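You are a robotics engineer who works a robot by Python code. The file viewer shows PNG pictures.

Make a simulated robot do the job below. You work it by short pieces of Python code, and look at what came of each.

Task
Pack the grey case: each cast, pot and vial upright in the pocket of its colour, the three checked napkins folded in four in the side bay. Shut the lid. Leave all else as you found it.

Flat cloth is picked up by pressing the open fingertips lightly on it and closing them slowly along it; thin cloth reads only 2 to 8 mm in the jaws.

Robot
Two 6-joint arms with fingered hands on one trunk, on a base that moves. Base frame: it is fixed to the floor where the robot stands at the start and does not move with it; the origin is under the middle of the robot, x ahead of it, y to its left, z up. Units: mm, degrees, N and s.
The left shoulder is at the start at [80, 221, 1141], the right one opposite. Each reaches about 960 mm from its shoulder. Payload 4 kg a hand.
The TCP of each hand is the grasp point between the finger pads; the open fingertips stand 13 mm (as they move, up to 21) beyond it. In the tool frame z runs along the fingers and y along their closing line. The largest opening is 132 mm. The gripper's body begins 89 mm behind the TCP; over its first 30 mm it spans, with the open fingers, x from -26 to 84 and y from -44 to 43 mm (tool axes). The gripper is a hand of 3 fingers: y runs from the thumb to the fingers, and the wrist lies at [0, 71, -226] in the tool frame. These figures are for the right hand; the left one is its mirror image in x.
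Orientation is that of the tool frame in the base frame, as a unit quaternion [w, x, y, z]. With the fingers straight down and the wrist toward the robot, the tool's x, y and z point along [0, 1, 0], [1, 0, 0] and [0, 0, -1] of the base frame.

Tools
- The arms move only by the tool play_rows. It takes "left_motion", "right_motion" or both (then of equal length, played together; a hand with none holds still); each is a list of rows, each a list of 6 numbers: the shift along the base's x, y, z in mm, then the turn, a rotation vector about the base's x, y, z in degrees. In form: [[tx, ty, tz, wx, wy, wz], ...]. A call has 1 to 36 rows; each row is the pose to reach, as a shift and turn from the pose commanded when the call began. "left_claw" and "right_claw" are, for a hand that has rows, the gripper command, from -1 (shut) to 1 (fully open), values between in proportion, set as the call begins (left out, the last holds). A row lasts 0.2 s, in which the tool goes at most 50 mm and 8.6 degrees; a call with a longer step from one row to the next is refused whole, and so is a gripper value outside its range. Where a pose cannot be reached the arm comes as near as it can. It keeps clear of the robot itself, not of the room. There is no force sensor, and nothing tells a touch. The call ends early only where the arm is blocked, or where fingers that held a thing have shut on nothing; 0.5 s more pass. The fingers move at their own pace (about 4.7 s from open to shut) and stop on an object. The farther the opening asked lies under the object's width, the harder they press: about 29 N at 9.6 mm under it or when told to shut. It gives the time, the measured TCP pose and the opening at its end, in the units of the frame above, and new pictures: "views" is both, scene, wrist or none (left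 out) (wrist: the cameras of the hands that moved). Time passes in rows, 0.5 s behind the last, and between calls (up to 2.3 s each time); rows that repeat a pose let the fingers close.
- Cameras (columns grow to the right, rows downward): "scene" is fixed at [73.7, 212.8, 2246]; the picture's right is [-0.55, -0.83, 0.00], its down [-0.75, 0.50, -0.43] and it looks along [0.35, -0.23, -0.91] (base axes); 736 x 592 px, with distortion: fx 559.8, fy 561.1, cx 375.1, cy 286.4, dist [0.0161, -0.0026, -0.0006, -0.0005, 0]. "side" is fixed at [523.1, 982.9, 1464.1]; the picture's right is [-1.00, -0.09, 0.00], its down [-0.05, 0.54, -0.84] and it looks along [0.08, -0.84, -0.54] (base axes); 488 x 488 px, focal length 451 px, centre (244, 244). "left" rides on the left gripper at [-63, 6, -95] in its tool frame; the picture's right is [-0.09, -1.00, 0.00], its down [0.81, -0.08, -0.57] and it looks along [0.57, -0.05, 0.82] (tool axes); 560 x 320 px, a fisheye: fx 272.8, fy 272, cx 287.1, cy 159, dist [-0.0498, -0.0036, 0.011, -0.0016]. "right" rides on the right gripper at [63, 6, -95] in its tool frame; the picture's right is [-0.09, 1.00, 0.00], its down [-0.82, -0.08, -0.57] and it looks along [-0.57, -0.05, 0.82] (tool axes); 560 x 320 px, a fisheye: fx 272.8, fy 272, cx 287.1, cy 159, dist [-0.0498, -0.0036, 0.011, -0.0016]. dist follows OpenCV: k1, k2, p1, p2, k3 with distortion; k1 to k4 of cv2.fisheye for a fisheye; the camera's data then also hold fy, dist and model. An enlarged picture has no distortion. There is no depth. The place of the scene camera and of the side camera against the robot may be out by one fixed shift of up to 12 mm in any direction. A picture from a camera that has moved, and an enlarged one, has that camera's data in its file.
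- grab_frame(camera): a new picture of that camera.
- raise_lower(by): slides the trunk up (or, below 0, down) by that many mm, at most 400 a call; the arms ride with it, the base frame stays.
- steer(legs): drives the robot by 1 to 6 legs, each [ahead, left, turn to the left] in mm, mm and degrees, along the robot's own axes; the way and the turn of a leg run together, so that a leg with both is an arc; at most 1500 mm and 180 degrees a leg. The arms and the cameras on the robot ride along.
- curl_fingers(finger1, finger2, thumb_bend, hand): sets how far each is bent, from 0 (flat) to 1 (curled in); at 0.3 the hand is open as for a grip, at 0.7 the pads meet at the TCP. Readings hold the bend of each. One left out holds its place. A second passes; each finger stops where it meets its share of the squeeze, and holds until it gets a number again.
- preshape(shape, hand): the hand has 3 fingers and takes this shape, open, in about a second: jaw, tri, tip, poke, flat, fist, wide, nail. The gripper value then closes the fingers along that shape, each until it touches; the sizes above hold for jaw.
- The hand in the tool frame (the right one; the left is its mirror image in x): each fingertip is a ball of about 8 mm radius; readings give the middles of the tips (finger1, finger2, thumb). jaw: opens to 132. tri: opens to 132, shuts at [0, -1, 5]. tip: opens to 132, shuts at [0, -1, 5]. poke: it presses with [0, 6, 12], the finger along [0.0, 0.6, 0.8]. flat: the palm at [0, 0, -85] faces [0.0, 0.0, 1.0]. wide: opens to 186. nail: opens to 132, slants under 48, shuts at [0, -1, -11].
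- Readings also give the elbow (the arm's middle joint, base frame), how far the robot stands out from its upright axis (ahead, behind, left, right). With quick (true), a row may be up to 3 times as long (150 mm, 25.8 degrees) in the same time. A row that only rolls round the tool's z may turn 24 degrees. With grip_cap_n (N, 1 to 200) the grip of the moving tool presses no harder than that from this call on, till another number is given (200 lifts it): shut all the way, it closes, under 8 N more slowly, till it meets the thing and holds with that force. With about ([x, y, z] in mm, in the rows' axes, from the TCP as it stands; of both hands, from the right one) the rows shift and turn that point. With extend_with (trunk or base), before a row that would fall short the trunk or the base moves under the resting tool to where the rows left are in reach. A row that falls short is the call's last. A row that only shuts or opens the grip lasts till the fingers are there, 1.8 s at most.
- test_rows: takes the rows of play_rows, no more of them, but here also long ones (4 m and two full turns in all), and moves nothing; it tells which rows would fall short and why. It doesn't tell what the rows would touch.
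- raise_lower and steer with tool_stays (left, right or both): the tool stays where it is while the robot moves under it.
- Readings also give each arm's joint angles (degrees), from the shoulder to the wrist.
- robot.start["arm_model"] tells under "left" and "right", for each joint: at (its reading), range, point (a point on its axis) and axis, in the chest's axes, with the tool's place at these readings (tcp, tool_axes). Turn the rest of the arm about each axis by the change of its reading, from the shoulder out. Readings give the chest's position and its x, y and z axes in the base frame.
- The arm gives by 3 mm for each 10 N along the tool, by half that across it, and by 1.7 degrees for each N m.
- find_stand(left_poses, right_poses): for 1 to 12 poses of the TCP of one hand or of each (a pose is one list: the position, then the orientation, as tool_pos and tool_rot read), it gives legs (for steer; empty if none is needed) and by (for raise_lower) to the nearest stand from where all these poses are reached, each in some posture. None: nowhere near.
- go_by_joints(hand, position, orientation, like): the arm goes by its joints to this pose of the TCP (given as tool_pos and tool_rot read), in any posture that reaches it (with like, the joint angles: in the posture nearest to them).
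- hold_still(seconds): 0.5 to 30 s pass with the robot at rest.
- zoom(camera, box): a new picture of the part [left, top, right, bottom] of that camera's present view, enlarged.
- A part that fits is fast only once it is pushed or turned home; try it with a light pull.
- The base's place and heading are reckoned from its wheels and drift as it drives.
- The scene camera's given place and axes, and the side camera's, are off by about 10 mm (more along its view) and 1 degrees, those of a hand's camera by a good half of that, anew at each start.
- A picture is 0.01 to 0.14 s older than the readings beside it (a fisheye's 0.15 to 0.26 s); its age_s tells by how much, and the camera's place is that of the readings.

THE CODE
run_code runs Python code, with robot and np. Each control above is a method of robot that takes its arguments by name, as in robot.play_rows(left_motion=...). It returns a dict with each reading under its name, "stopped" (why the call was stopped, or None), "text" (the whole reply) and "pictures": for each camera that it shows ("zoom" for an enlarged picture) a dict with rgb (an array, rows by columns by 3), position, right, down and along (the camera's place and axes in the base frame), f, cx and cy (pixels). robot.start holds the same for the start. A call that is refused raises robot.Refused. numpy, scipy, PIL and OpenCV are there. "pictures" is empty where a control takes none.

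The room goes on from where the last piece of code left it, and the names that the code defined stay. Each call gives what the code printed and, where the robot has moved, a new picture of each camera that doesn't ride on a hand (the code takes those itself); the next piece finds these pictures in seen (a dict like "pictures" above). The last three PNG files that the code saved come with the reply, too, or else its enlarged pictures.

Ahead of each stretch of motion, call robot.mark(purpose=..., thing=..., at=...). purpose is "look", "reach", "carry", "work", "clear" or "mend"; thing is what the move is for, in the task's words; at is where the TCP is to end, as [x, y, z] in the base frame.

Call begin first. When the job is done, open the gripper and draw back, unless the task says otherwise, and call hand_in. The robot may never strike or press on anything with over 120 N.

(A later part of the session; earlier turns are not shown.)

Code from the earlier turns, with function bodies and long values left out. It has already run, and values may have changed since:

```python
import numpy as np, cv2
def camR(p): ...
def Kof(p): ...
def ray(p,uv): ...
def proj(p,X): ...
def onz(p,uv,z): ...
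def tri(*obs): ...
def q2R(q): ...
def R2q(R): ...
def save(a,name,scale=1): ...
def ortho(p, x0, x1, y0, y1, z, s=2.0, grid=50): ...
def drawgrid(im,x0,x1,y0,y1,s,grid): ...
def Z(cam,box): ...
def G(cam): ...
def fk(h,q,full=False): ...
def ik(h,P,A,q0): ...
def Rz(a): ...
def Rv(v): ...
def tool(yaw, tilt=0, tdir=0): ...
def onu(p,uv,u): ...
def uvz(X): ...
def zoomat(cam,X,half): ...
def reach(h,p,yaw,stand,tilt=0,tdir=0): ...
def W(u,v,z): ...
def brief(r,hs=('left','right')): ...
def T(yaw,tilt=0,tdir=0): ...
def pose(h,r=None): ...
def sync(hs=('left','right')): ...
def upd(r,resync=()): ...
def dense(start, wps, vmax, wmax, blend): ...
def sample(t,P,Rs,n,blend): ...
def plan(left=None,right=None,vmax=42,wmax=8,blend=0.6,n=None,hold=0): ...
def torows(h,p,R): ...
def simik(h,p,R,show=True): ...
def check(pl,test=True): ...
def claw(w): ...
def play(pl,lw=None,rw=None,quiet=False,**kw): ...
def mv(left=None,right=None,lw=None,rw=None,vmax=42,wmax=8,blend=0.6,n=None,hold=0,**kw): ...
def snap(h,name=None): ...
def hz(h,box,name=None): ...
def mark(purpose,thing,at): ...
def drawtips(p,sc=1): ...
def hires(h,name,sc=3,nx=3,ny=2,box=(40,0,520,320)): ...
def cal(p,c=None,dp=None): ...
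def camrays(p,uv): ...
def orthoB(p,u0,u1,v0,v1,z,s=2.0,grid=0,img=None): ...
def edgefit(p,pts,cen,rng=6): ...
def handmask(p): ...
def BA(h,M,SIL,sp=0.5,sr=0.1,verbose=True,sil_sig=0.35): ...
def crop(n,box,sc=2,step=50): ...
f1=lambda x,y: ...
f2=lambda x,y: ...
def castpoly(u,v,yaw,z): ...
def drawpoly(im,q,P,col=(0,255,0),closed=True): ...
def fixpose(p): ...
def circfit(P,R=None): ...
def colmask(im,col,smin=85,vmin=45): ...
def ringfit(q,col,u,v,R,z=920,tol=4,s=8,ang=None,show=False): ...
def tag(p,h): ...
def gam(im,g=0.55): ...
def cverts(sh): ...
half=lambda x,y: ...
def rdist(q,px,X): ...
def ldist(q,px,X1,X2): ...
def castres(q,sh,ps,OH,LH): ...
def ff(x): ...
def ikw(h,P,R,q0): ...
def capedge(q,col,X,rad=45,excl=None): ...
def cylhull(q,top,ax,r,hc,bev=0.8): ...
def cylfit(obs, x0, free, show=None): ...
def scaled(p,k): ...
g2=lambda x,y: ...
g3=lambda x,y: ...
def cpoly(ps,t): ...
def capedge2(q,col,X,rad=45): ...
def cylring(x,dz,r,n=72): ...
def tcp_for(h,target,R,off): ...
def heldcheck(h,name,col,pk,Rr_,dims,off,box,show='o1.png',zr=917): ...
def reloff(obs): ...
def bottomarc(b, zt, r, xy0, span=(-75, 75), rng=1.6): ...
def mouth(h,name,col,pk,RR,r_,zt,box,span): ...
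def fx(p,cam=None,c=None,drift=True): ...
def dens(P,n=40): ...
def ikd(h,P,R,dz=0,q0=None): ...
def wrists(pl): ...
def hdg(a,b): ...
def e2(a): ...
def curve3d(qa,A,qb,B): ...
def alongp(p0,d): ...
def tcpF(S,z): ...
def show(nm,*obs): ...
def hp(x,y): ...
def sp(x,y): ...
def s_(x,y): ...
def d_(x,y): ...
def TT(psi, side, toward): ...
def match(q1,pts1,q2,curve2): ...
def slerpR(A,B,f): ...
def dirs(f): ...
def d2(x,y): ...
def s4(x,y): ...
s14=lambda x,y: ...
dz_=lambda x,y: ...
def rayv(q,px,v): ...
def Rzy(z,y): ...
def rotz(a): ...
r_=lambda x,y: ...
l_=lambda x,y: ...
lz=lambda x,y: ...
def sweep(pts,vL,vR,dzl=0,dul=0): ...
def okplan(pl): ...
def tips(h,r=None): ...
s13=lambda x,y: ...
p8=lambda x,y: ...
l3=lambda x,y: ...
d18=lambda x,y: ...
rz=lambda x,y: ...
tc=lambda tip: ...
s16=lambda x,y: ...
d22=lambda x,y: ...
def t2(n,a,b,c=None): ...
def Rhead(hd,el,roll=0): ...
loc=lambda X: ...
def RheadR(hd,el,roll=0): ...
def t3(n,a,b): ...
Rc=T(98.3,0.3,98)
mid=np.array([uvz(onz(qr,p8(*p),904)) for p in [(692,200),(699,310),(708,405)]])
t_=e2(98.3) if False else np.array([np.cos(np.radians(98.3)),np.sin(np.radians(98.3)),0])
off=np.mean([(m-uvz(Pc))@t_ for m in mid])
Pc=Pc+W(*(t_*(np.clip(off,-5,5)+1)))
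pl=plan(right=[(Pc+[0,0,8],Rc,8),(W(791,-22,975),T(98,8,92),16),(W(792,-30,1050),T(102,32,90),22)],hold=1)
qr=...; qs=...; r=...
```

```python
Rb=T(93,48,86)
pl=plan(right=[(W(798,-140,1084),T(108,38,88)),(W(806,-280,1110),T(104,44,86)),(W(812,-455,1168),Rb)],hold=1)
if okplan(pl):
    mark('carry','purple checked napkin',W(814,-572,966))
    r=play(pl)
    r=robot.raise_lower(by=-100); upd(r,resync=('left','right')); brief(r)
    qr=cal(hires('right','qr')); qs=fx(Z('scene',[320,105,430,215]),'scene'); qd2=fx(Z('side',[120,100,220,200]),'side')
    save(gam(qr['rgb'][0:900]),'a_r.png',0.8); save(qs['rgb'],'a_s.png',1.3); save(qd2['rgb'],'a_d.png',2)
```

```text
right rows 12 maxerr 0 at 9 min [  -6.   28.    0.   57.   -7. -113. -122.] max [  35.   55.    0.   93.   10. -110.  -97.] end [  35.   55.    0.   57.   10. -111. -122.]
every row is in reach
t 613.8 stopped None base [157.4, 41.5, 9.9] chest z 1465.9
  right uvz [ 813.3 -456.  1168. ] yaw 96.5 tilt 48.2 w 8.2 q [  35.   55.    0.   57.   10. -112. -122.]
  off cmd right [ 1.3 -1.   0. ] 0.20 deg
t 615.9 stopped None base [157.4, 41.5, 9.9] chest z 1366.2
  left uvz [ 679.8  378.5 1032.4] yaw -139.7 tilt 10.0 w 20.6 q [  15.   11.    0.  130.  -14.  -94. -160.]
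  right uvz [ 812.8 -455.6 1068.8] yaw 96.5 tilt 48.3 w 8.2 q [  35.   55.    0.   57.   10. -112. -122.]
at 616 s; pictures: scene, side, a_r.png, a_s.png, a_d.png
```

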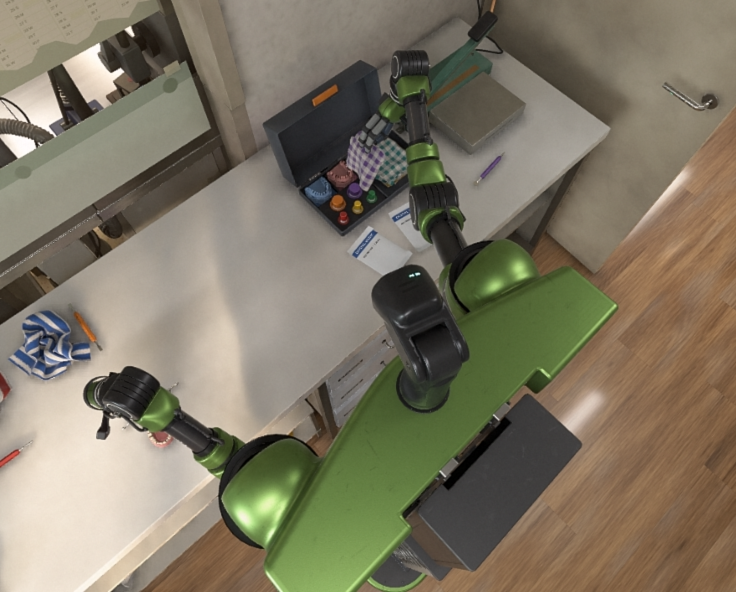

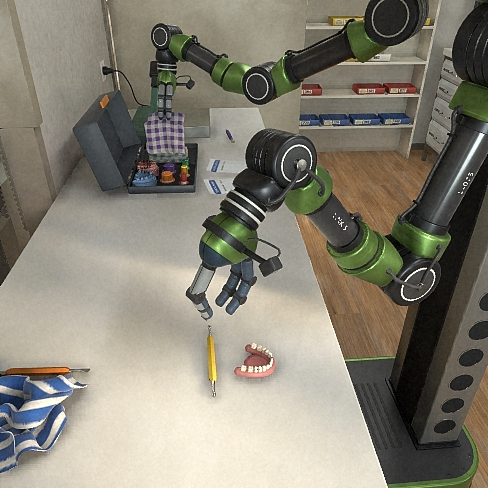

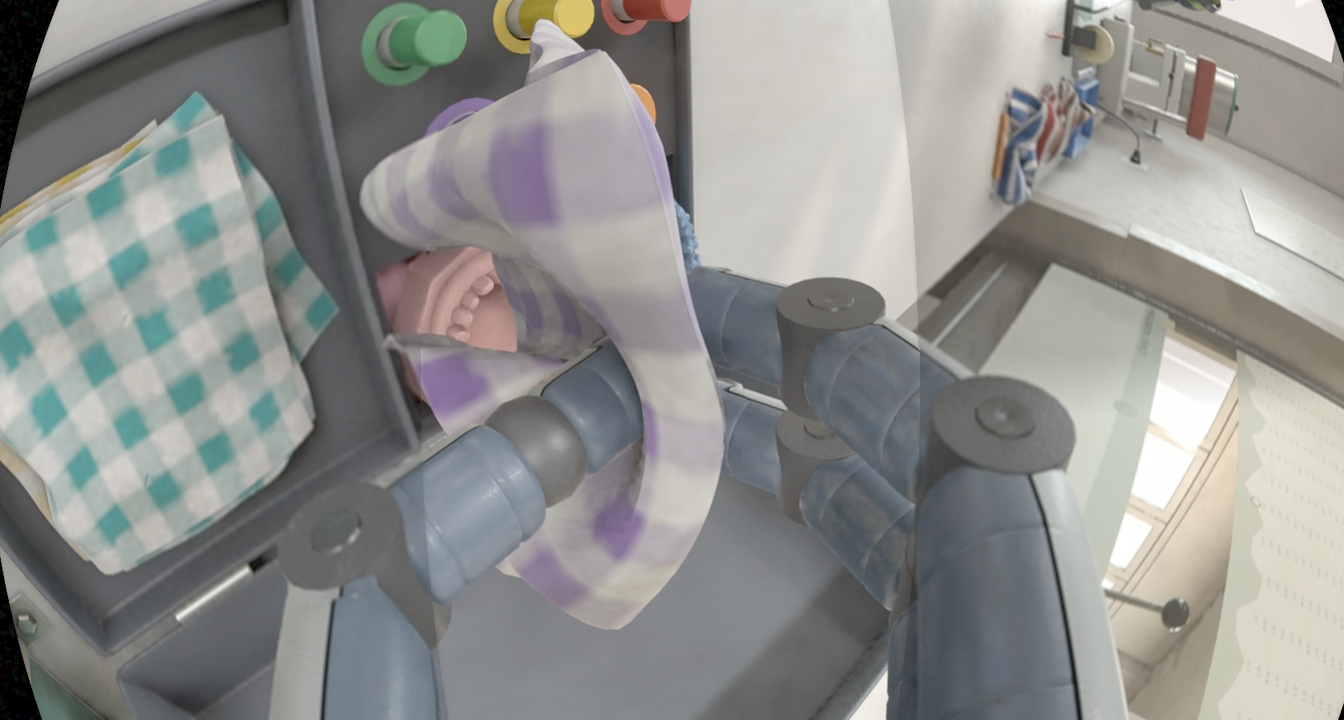

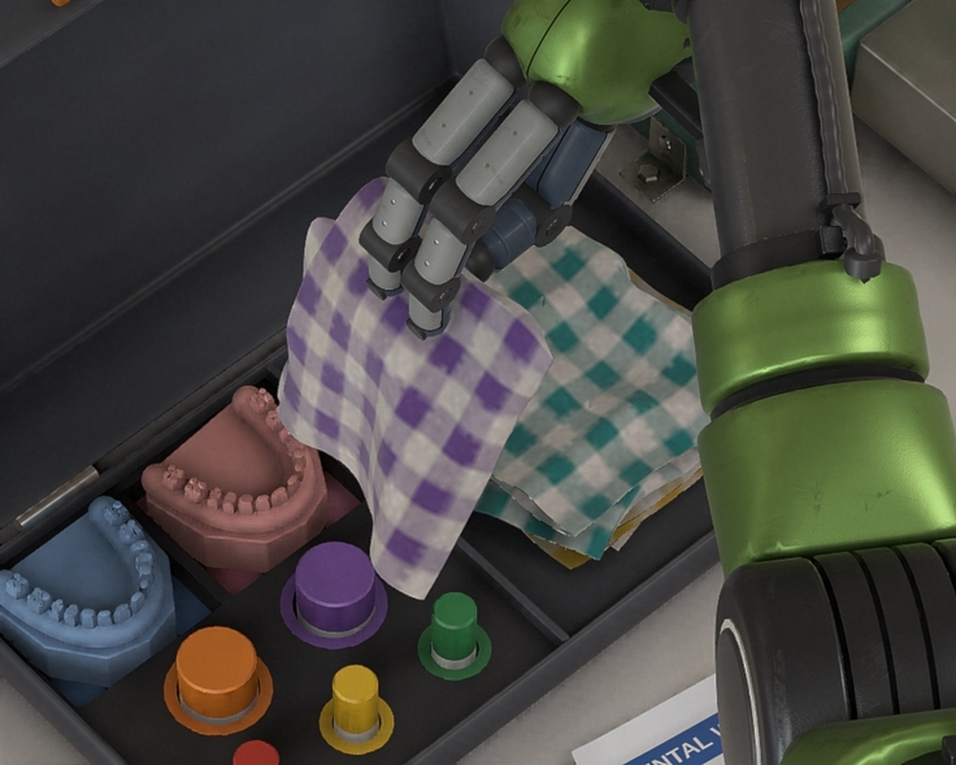

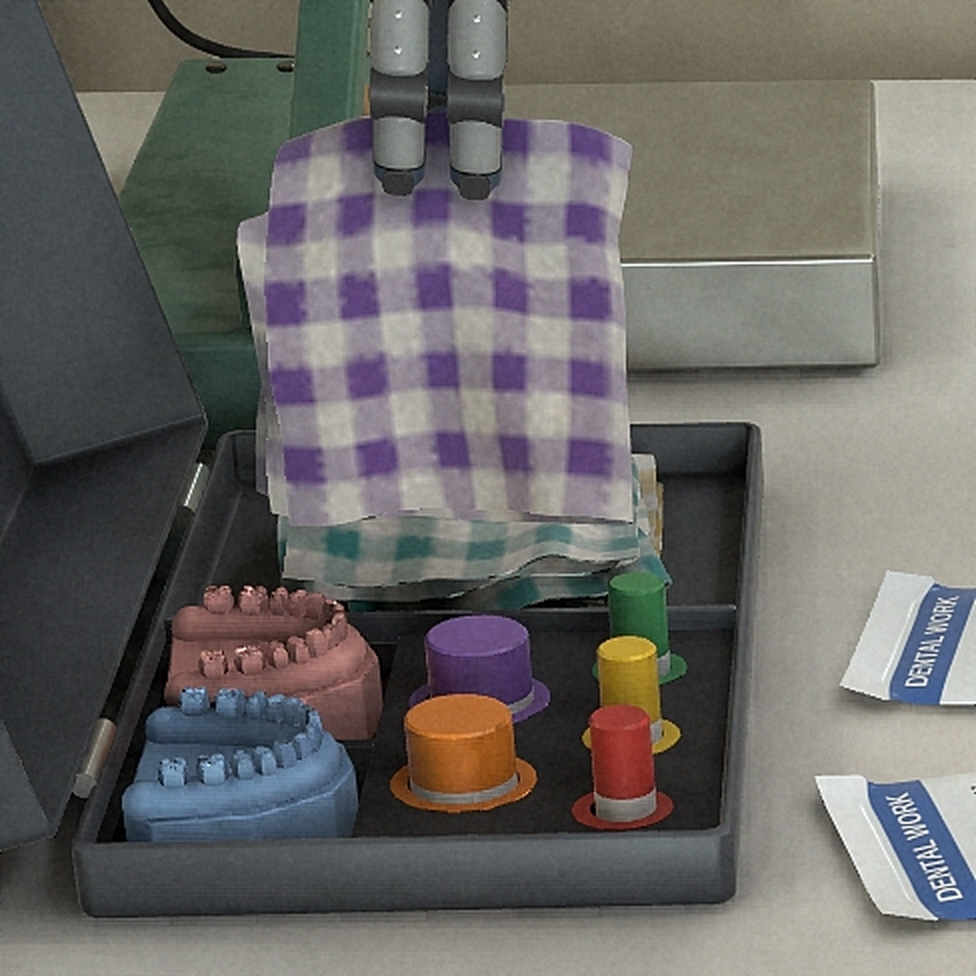

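```python
import inspect
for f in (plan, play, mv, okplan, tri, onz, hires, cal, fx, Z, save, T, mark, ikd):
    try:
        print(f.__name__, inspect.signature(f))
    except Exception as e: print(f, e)
print(uvz(pose('right')[0]), uvz(pose('left')[0]))
qs=fx(Z('side',[120,100,220,200]),'side')
qd=fx(Z('scene',[330,105,440,215]),'scene')
qr=cal(hires('right','x'))
save(qs['rgb'],'a1',1); save(qd['rgb'],'a2',1); save(qr['rgb'],'a3',0.8)
```

```text
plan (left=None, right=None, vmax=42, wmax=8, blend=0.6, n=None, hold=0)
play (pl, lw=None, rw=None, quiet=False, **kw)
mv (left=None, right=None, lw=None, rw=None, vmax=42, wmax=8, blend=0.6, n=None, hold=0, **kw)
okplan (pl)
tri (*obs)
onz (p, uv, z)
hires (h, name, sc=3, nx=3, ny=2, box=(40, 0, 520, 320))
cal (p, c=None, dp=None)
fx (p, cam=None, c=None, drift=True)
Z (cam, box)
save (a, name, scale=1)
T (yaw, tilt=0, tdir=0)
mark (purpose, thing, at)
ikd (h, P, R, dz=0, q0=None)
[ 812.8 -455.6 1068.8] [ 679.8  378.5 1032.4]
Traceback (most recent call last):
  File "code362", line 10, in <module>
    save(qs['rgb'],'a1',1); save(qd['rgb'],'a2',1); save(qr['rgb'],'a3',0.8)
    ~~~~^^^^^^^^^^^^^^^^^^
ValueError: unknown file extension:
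at 616 s; pictures: 2234_zoom.png, 2235_zoom.png, 2236_zoom.png
```

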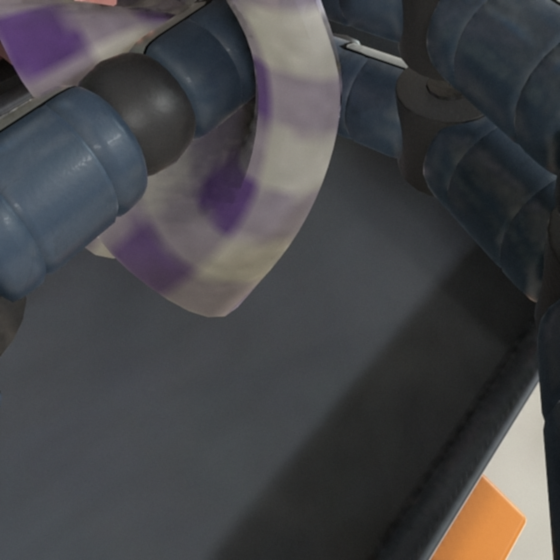

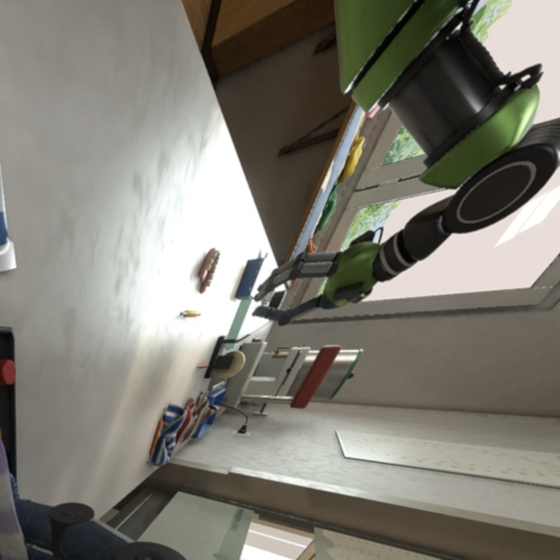

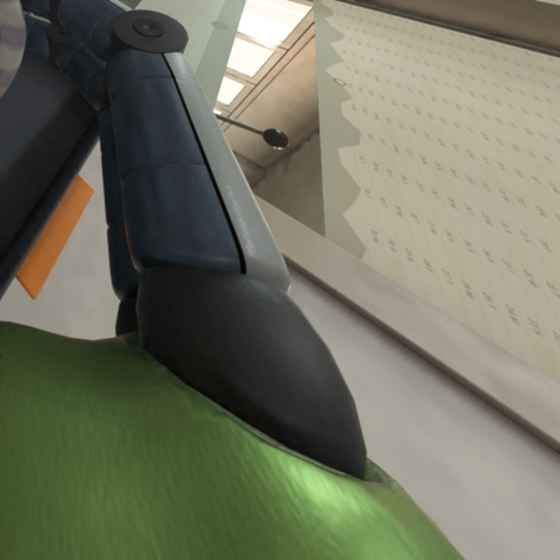

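```python
save(qs['rgb'],'a1.png',1.3); save(qd['rgb'],'a2.png',1.3); save(qr['rgb'],'a3.png',0.8)
print(qs['rgb'].shape,qd['rgb'].shape,qr['rgb'].shape)
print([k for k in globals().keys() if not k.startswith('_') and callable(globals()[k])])
```

```text
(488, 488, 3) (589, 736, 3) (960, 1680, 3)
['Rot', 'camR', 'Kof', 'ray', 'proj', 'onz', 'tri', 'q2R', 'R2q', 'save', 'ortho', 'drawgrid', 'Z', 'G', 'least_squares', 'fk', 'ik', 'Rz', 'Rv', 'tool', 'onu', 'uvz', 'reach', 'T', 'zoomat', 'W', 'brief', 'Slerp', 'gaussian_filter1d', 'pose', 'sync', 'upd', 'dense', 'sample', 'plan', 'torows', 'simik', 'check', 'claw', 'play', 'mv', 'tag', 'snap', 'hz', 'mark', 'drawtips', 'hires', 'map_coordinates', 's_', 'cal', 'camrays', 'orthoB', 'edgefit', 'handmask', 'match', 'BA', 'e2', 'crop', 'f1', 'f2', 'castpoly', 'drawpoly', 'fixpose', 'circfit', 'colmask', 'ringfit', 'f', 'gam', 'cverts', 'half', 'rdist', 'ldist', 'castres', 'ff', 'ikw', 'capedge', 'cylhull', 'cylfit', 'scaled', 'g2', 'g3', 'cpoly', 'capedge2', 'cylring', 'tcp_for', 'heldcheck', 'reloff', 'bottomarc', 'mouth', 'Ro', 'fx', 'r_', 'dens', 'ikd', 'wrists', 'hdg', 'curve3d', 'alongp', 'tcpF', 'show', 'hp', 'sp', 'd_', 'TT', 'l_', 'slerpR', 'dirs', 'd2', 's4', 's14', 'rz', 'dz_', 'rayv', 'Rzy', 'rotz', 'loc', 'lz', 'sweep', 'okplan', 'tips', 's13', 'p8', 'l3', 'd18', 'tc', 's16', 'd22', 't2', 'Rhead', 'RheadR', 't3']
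at 616 s; pictures: a1.png, a2.png, a3.png
```

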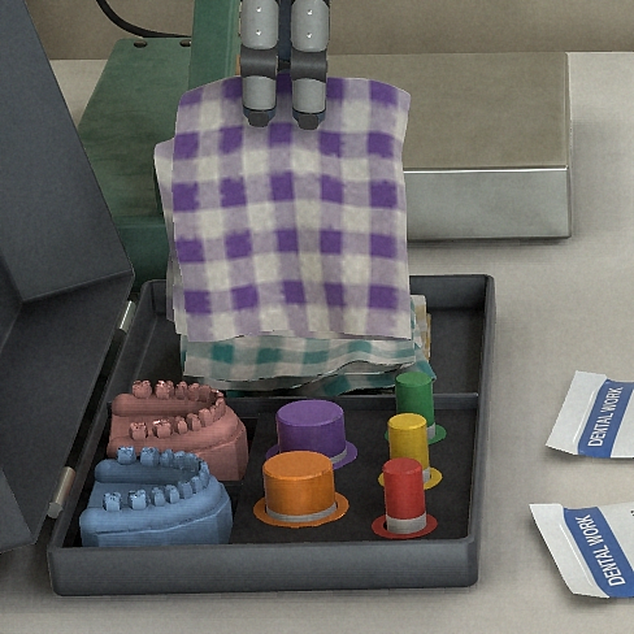

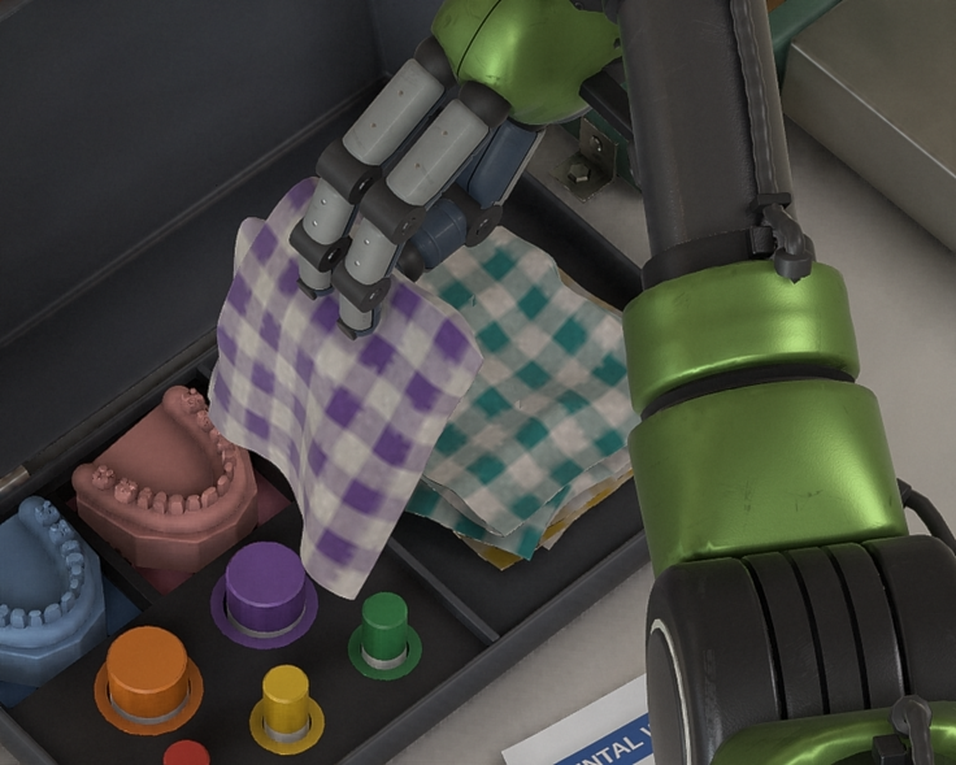

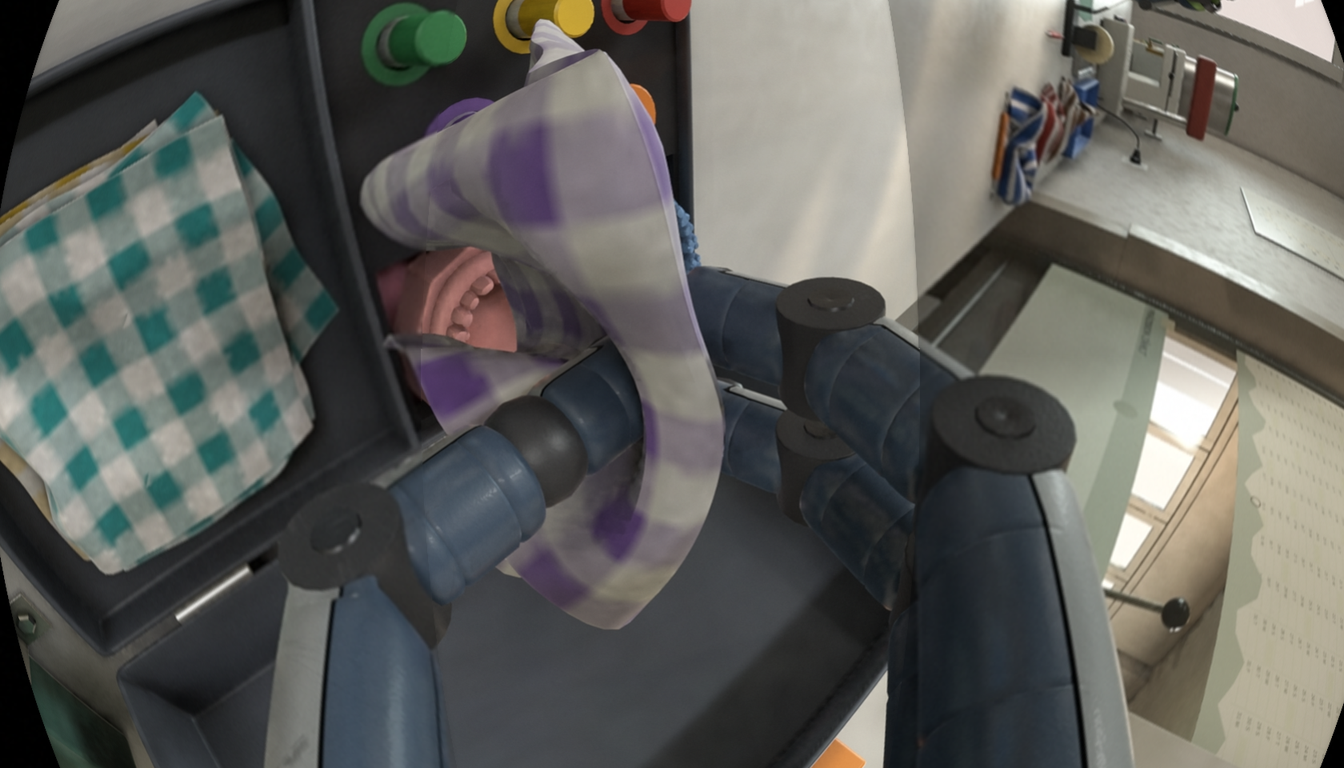

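```python
def P_(q,x,y,s): return (q,(x/s,y/s))
for nm,obs in [('finger near',[P_(qs,415,338,1.3),P_(qd,352,598,1.3),P_(qr,540,20,.8)]),
               ('finger near sd',[P_(qs,415,338,1.3),P_(qd,352,598,1.3)]),
               ('finger far',[P_(qs,178,335,1.3),P_(qd,228,440,1.3)]),
               ('spine near',[P_(qs,410,93,1.3),P_(qd,482,355,1.3),P_(qr,604,52,.8)]),
               ('spine far',[P_(qs,157,145,1.3),P_(qd,248,218,1.3),P_(qr,618,628,.8)])]:
    X,res=tri(*obs); print(nm,uvz(X).round(),np.round(res,1))
for z in (960,970,980,990):
    print(z, uvz(onz(qr,(362/.8,195/.8),z)).round(), uvz(onz(qr,(387/.8,340/.8),z)).round(), uvz(onz(qr,(420/.8,248/.8),z)).round())
for nm,px in [('teal c',(197,92)),('teal c2',(222,115)),('teal far',(313,420)),('t4',(110,573)),('t5',(338,310))]:
    print(nm,[uvz(onz(qr,(px[0]/.8,px[1]/.8),z)).round() for z in (910,925,940)])
print([uvz(t).round() for t in tips('right')])
```

```text
finger near [ 757. -406.  975.] [1.8 0.2 2. ]
finger near sd [ 755. -406.  975.] [0.8 0.8]
finger far [ 861. -429.  965.] [9.2 9.2]
spine near [ 753. -469. 1073.] [0.9 0.5 1.3]
spine far [ 876. -466. 1054.] [ 4.2  7.1 10.4]
960 [ 796. -463.  960.] [ 842. -468.  960.] [ 819. -449.  960.]
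970 [ 793. -466.  970.] [ 836. -471.  970.] [ 815. -453.  970.]
980 [ 790. -469.  980.] [ 830. -474.  980.] [ 810. -457.  980.]
990 [ 787. -473.  990.] [ 825. -477.  990.] [ 806. -461.  990.]
teal c [array([ 753., -497.,  910.]), array([ 752., -498.,  925.]), array([ 751., -500.,  940.])]
teal c2 [array([ 764., -490.,  910.]), array([ 762., -492.,  925.]), array([ 761., -494.,  940.])]
teal far [array([ 886., -495.,  910.]), array([ 876., -496.,  925.]), array([ 866., -498.,  940.])]
t4 [array([ 891., -607.,  910.]), array([ 881., -601.,  925.]), array([ 871., -595.,  940.])]
t5 [array([ 849., -468.,  910.]), array([ 842., -472.,  925.]), array([ 835., -475.,  940.])]
[array([ 718., -571., 1071.]), array([ 741., -577., 1074.]), array([ 727., -585., 1061.])]
at 616 s; pictures: none, as the robot has not moved
```

```python
mark('carry','purple checked napkin',W(814,-582,962))
pl=plan(right=[(W(813,-460,1030),T(93,48,86),25),(W(813,-484,1018),T(93,48,86),18),(W(813,-520,1013),T(94,47,84),18),(W(813,-545,1003),T(93,43,84),18)])
if okplan(pl):
    r=play(pl)
    qs=fx(Z('side',[120,100,220,200]),'side'); qd=fx(Z('scene',[330,105,440,215]),'scene'); qr=cal(hires('right','x'))
    save(qs['rgb'],'a1.png',1.3); save(qd['rgb'],'a2.png',1.3); save(qr['rgb'],'a3.png',0.8)
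```

```text
right rows 7 maxerr 0 at 3 min [  35.   54.    0.   27.    6. -108. -130.] max [  40.   65.    0.   54.   10.  -89. -122.] end [  40.   65.    0.   27.    6.  -89. -130.]
every row is in reach
t 618.5 stopped None base [157.4, 41.5, 9.9] chest z 1366.2
  right uvz [ 813.4 -545.3 1002.6] yaw 96.0 tilt 42.7 w 8.2 q [  40.   65.    0.   28.    6.  -90. -130.]
  off cmd right [ 0.4 -0.3 -0.4] 0.35 deg
at 618 s; pictures: scene, side, a1.png, a2.png, a3.png
```

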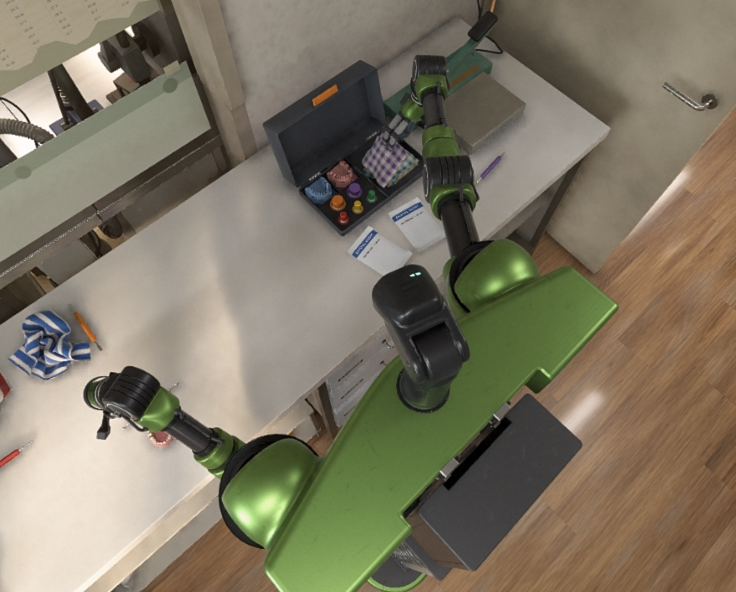

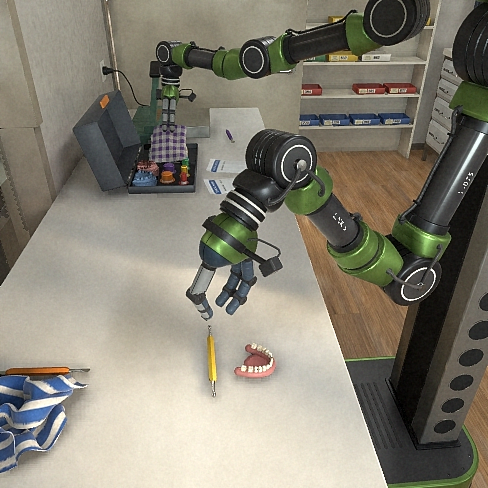

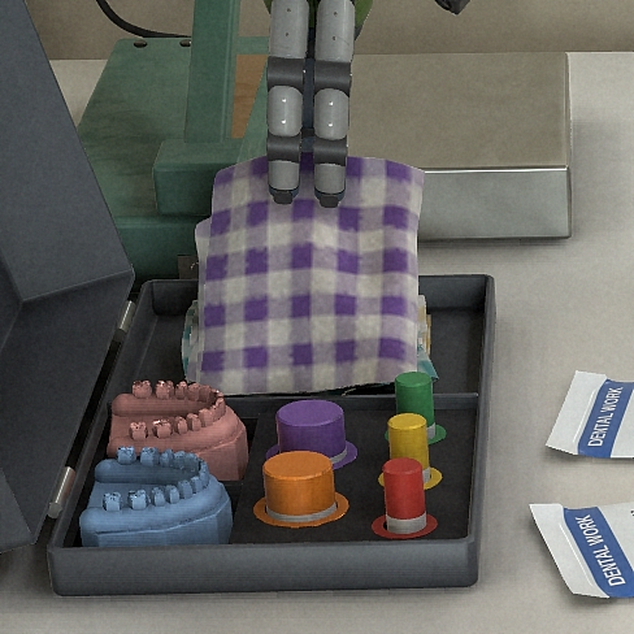

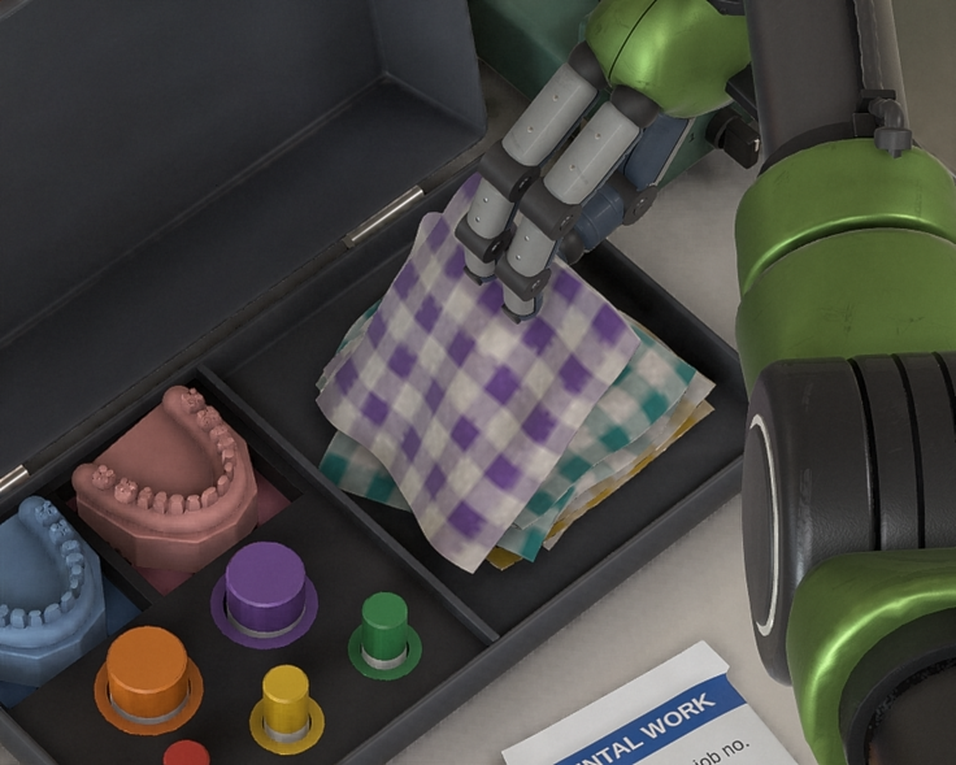

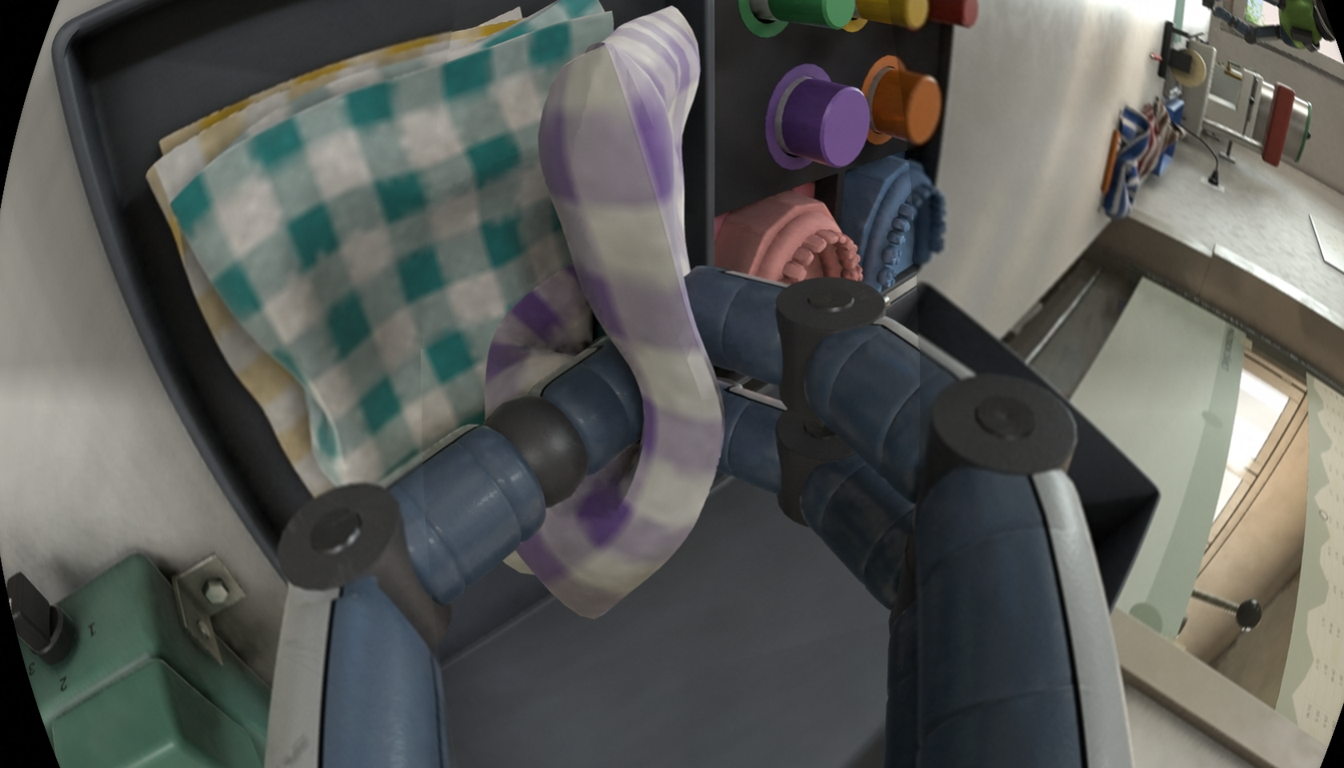

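```python
for nm,obs in [('finger near',[P_(qd,473,573,1.3),P_(qr,672,8,.8)]),
               ('finger far',[P_(qs,200,372,1.3),P_(qd,318,402,1.3)]),
               ('spine near',[P_(qs,424,172,1.3),P_(qd,640,340,1.3),P_(qr,606,44,.8)]),
               ('spine far',[P_(qs,197,222,1.3),P_(qd,428,213,1.3),P_(qr,597,617,.8)]),
               ('teal spine near',[P_(qd,697,370,1.3),P_(qr,170,203,.8)])]:
    X,res=tri(*obs); print(nm,uvz(X).round(),np.round(res,1))
for px in [(473,573),(440,550),(390,470),(318,402)]:
    print(px,[uvz(onz(qd,(px[0]/1.3,px[1]/1.3),z)).round() for z in (915,930)])
```

```text
finger near [ 759. -474.  924.] [1.5 1.5]
finger far [ 865. -486.  928.] [3.3 3.3]
spine near [ 753. -557. 1007.] [0.6 0.8 1.1]
spine far [ 873. -560.  985.] [ 4.2  7.4 11.2]
teal spine near [ 770. -614.  923.] [1.2 1.2]
(473, 573) [array([ 762., -479.,  915.]), array([ 755., -472.,  930.])]
(440, 550) [array([ 780., -477.,  915.]), array([ 772., -470.,  930.])]
(390, 470) [array([ 823., -489.,  915.]), array([ 815., -482.,  930.])]
(318, 402) [array([ 869., -491.,  915.]), array([ 860., -483.,  930.])]
at 618 s; pictures: none, as the robot has not moved
```

```python
mark('carry','purple checked napkin',W(814,-585,961))
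pl=plan(right=[(W(813,-568,990),T(92,37,84),14),(W(814,-583,972),T(91,31,86),12),(W(814,-585,961),T(91,29,86),8)])
if okplan(pl):
    r=play(pl)
    qs=fx(Z('side',[120,100,220,200]),'side'); qd=fx(Z('scene',[330,105,440,215]),'scene'); qr=cal(hires('right','x'))
    save(qs['rgb'],'a1.png',1.3); save(qd['rgb'],'a2.png',1.3); save(qr['rgb'],'a3.png',0.8)
```

```text
right rows 6 maxerr 1 at 4 min [  38.   66.    0.   12.   -8.  -86. -130.] max [  40.   71.    0.   25.    3.  -74. -126.] end [  38.   70.    0.   12.   -8.  -74. -126.]
every row is in reach
t 620.6 stopped None base [157.4, 41.5, 9.9] chest z 1366.3
  right uvz [ 814.3 -584.9  960.5] yaw 91.9 tilt 28.6 w 8.2 q [  38.   68.    0.   16.   -8.  -76. -127.]
  off cmd right [ 0.3  0.1 -0.5] 0.46 deg
at 621 s; pictures: scene, side, a1.png, a2.png, a3.png
```

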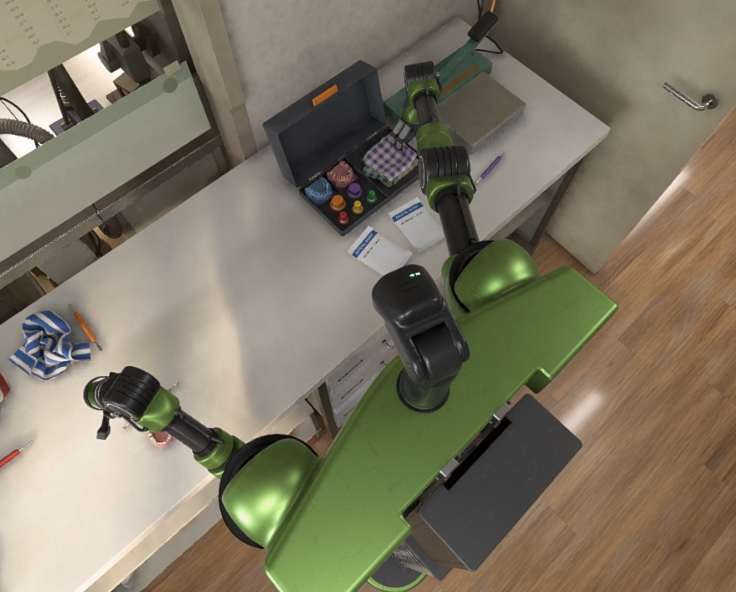

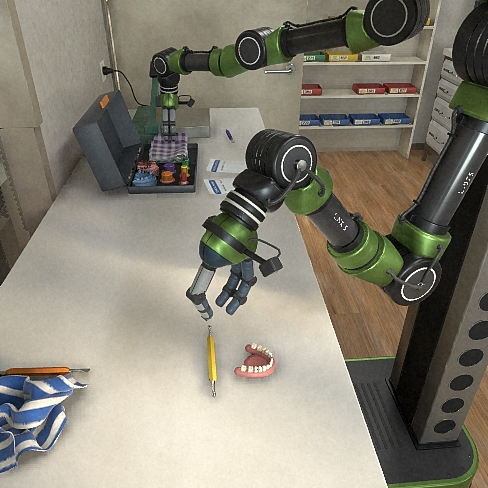

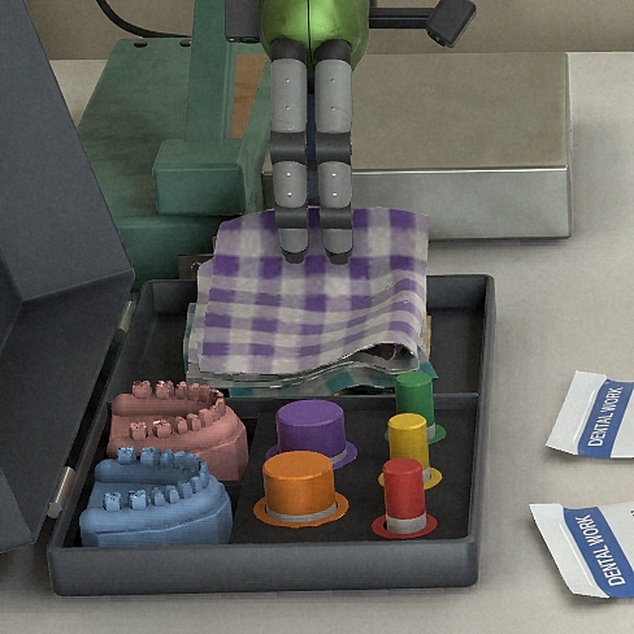

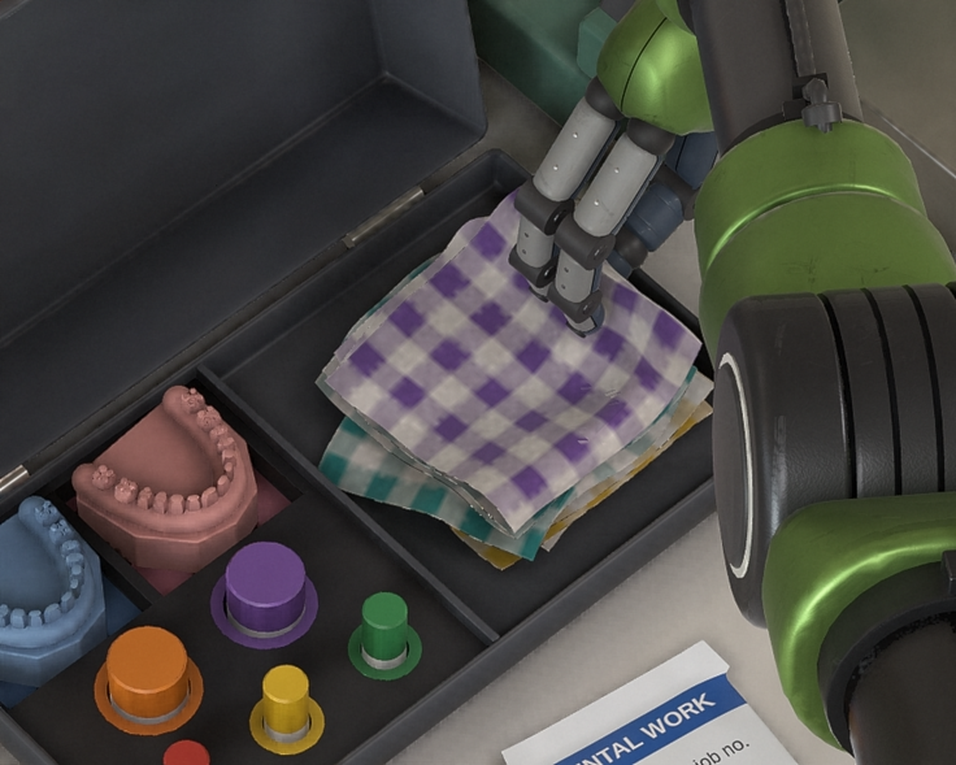

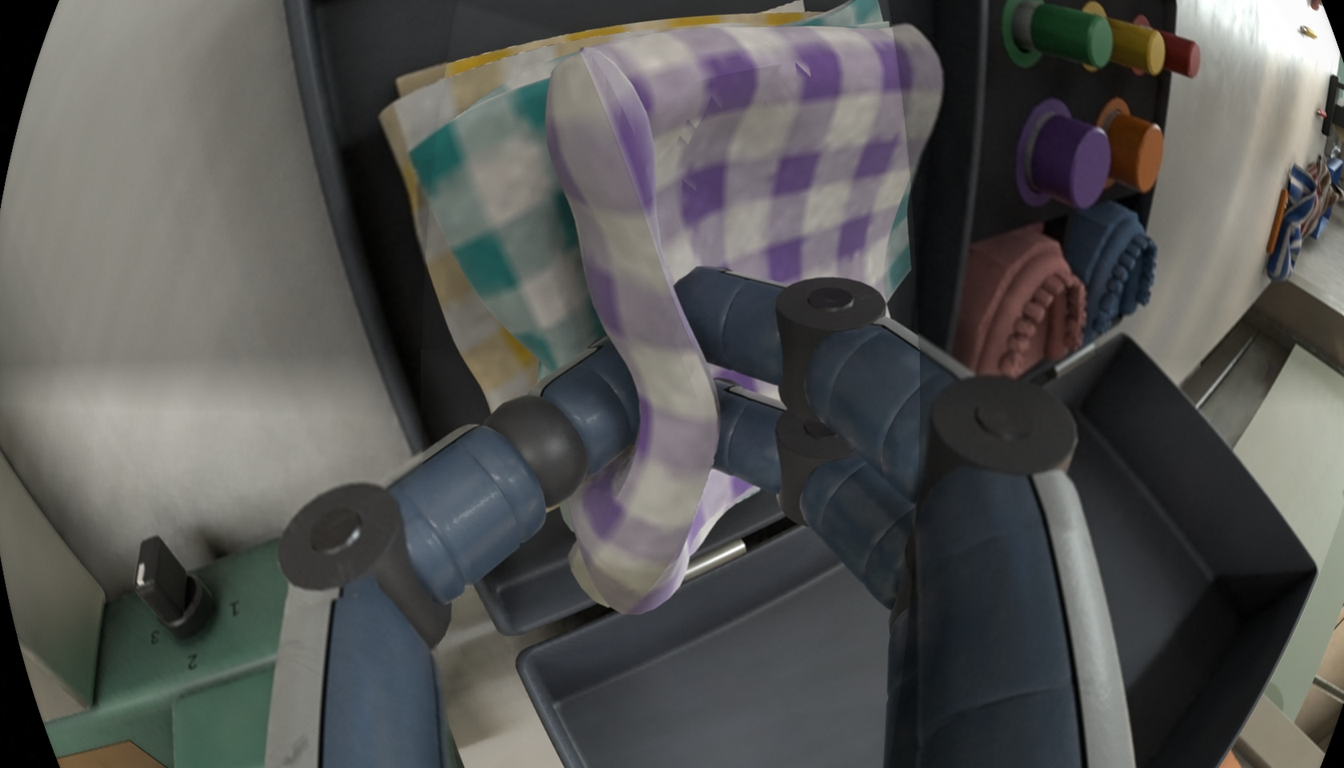

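```python
q1=fx(Z('side',[145,130,195,180]),'side'); q2=fx(Z('scene',[360,140,410,190]),'scene')
save(gam(q1['rgb']),'a1.png',1.8); save(gam(q2['rgb']),'a2.png',1.4)
```

```text
at 621 s; pictures: a1.png, a2.png
```

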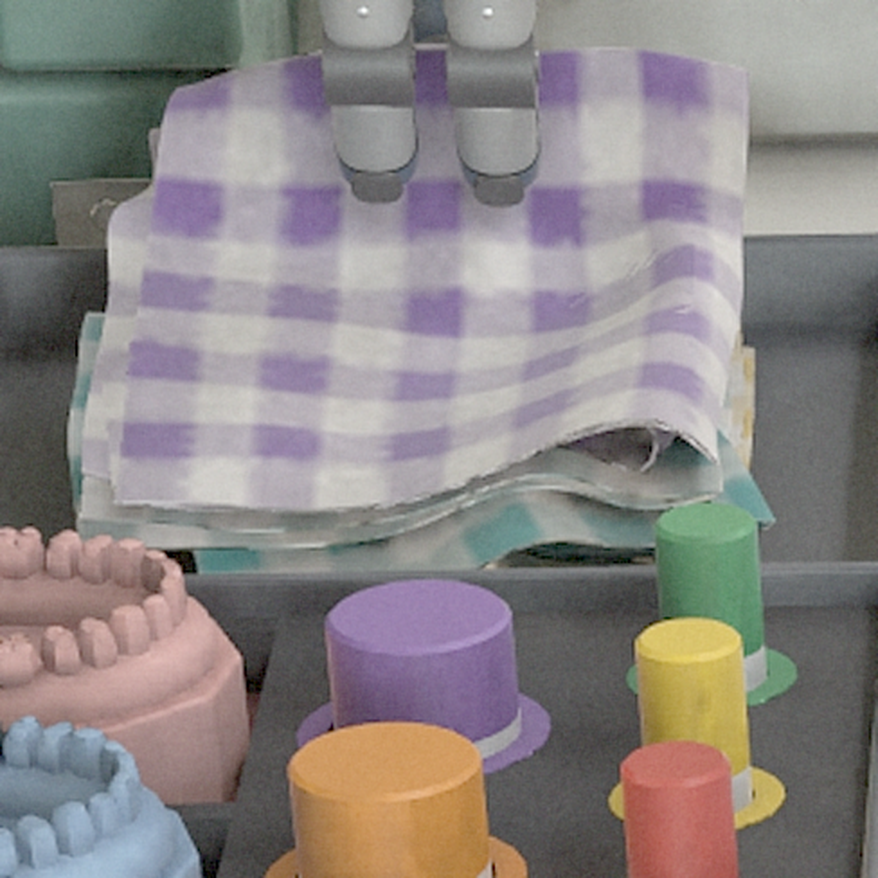

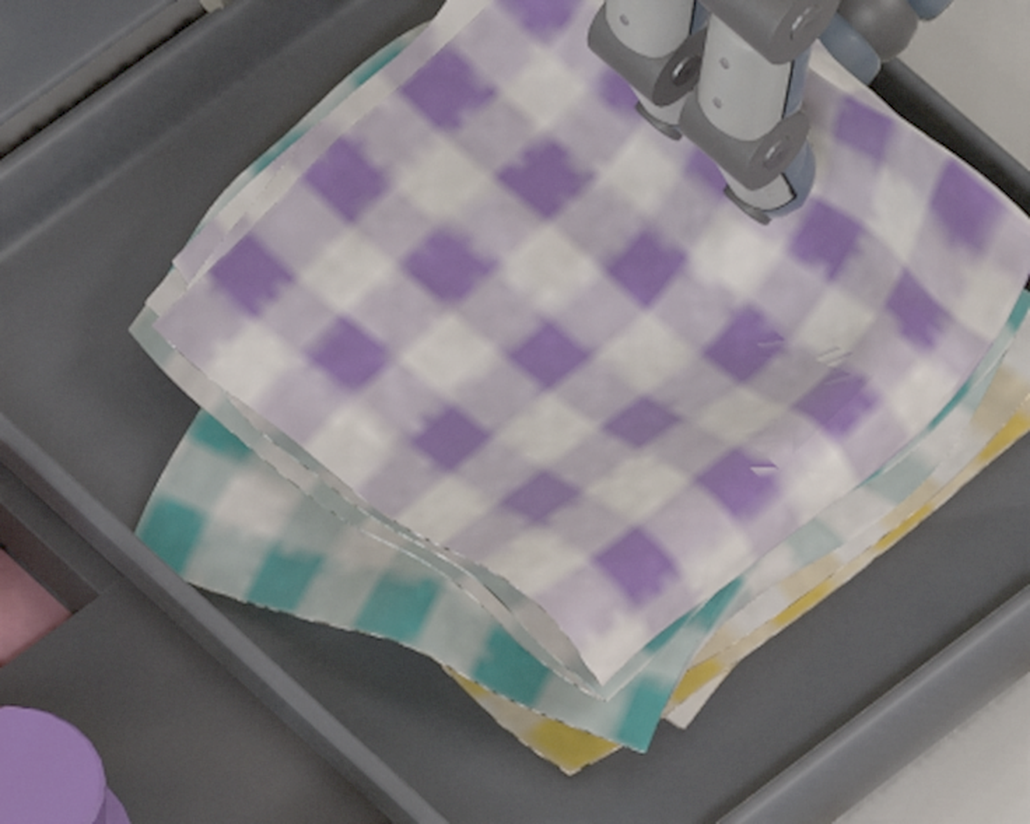

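```python
mark('clear','purple checked napkin',W(805,-570,1035))
pl=plan(right=[(W(814,-585,961),T(91,29,86))],n=1,hold=3)
r=play(pl,rw=20)
pl=plan(right=[(W(812,-601,963),T(91,22,86),7),(W(810,-617,972),T(91,16,86),7),(W(806,-617,1008),T(91,12,86),14),(W(805,-570,1040),T(95,14,86),30)])
if okplan(pl):
    r=play(pl)
    qs=fx(Z('side',[120,100,220,200]),'side'); qd=fx(Z('scene',[330,105,440,215]),'scene'); qr=cal(hires('right','x'))
    save(qs['rgb'],'a1.png',1.3); save(qd['rgb'],'a2.png',1.3); save(qr['rgb'],'a3.png',0.8)
```

```text
t 622.2 stopped None base [157.4, 41.5, 9.9] chest z 1366.3
  right uvz [ 814.3 -585.   960.5] yaw 91.9 tilt 28.6 w 19.8 q [  38.   68.    0.   16.   -8.  -76. -127.]
  off cmd right [ 0.3  0.  -0.5] 0.46 deg
right rows 10 maxerr 0 at 5 min [  33.   53.    0.   22.  -21.  -96. -132.] max [  38.   66.    0.   62.  -10.  -78. -126.] end [  33.   53.    0.   62.  -19.  -96. -132.]
every row is in reach
t 625.4 stopped None base [157.4, 41.5, 9.9] chest z 1366.3
  right uvz [ 804.8 -569.3 1039.3] yaw 95.3 tilt 13.8 w 19.8 q [  33.   53.    0.   62.  -20.  -96. -132.]
  off cmd right [-0.2  0.7 -0.7] 0.41 deg
at 625 s; pictures: scene, side, a1.png, a2.png, a3.png
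```

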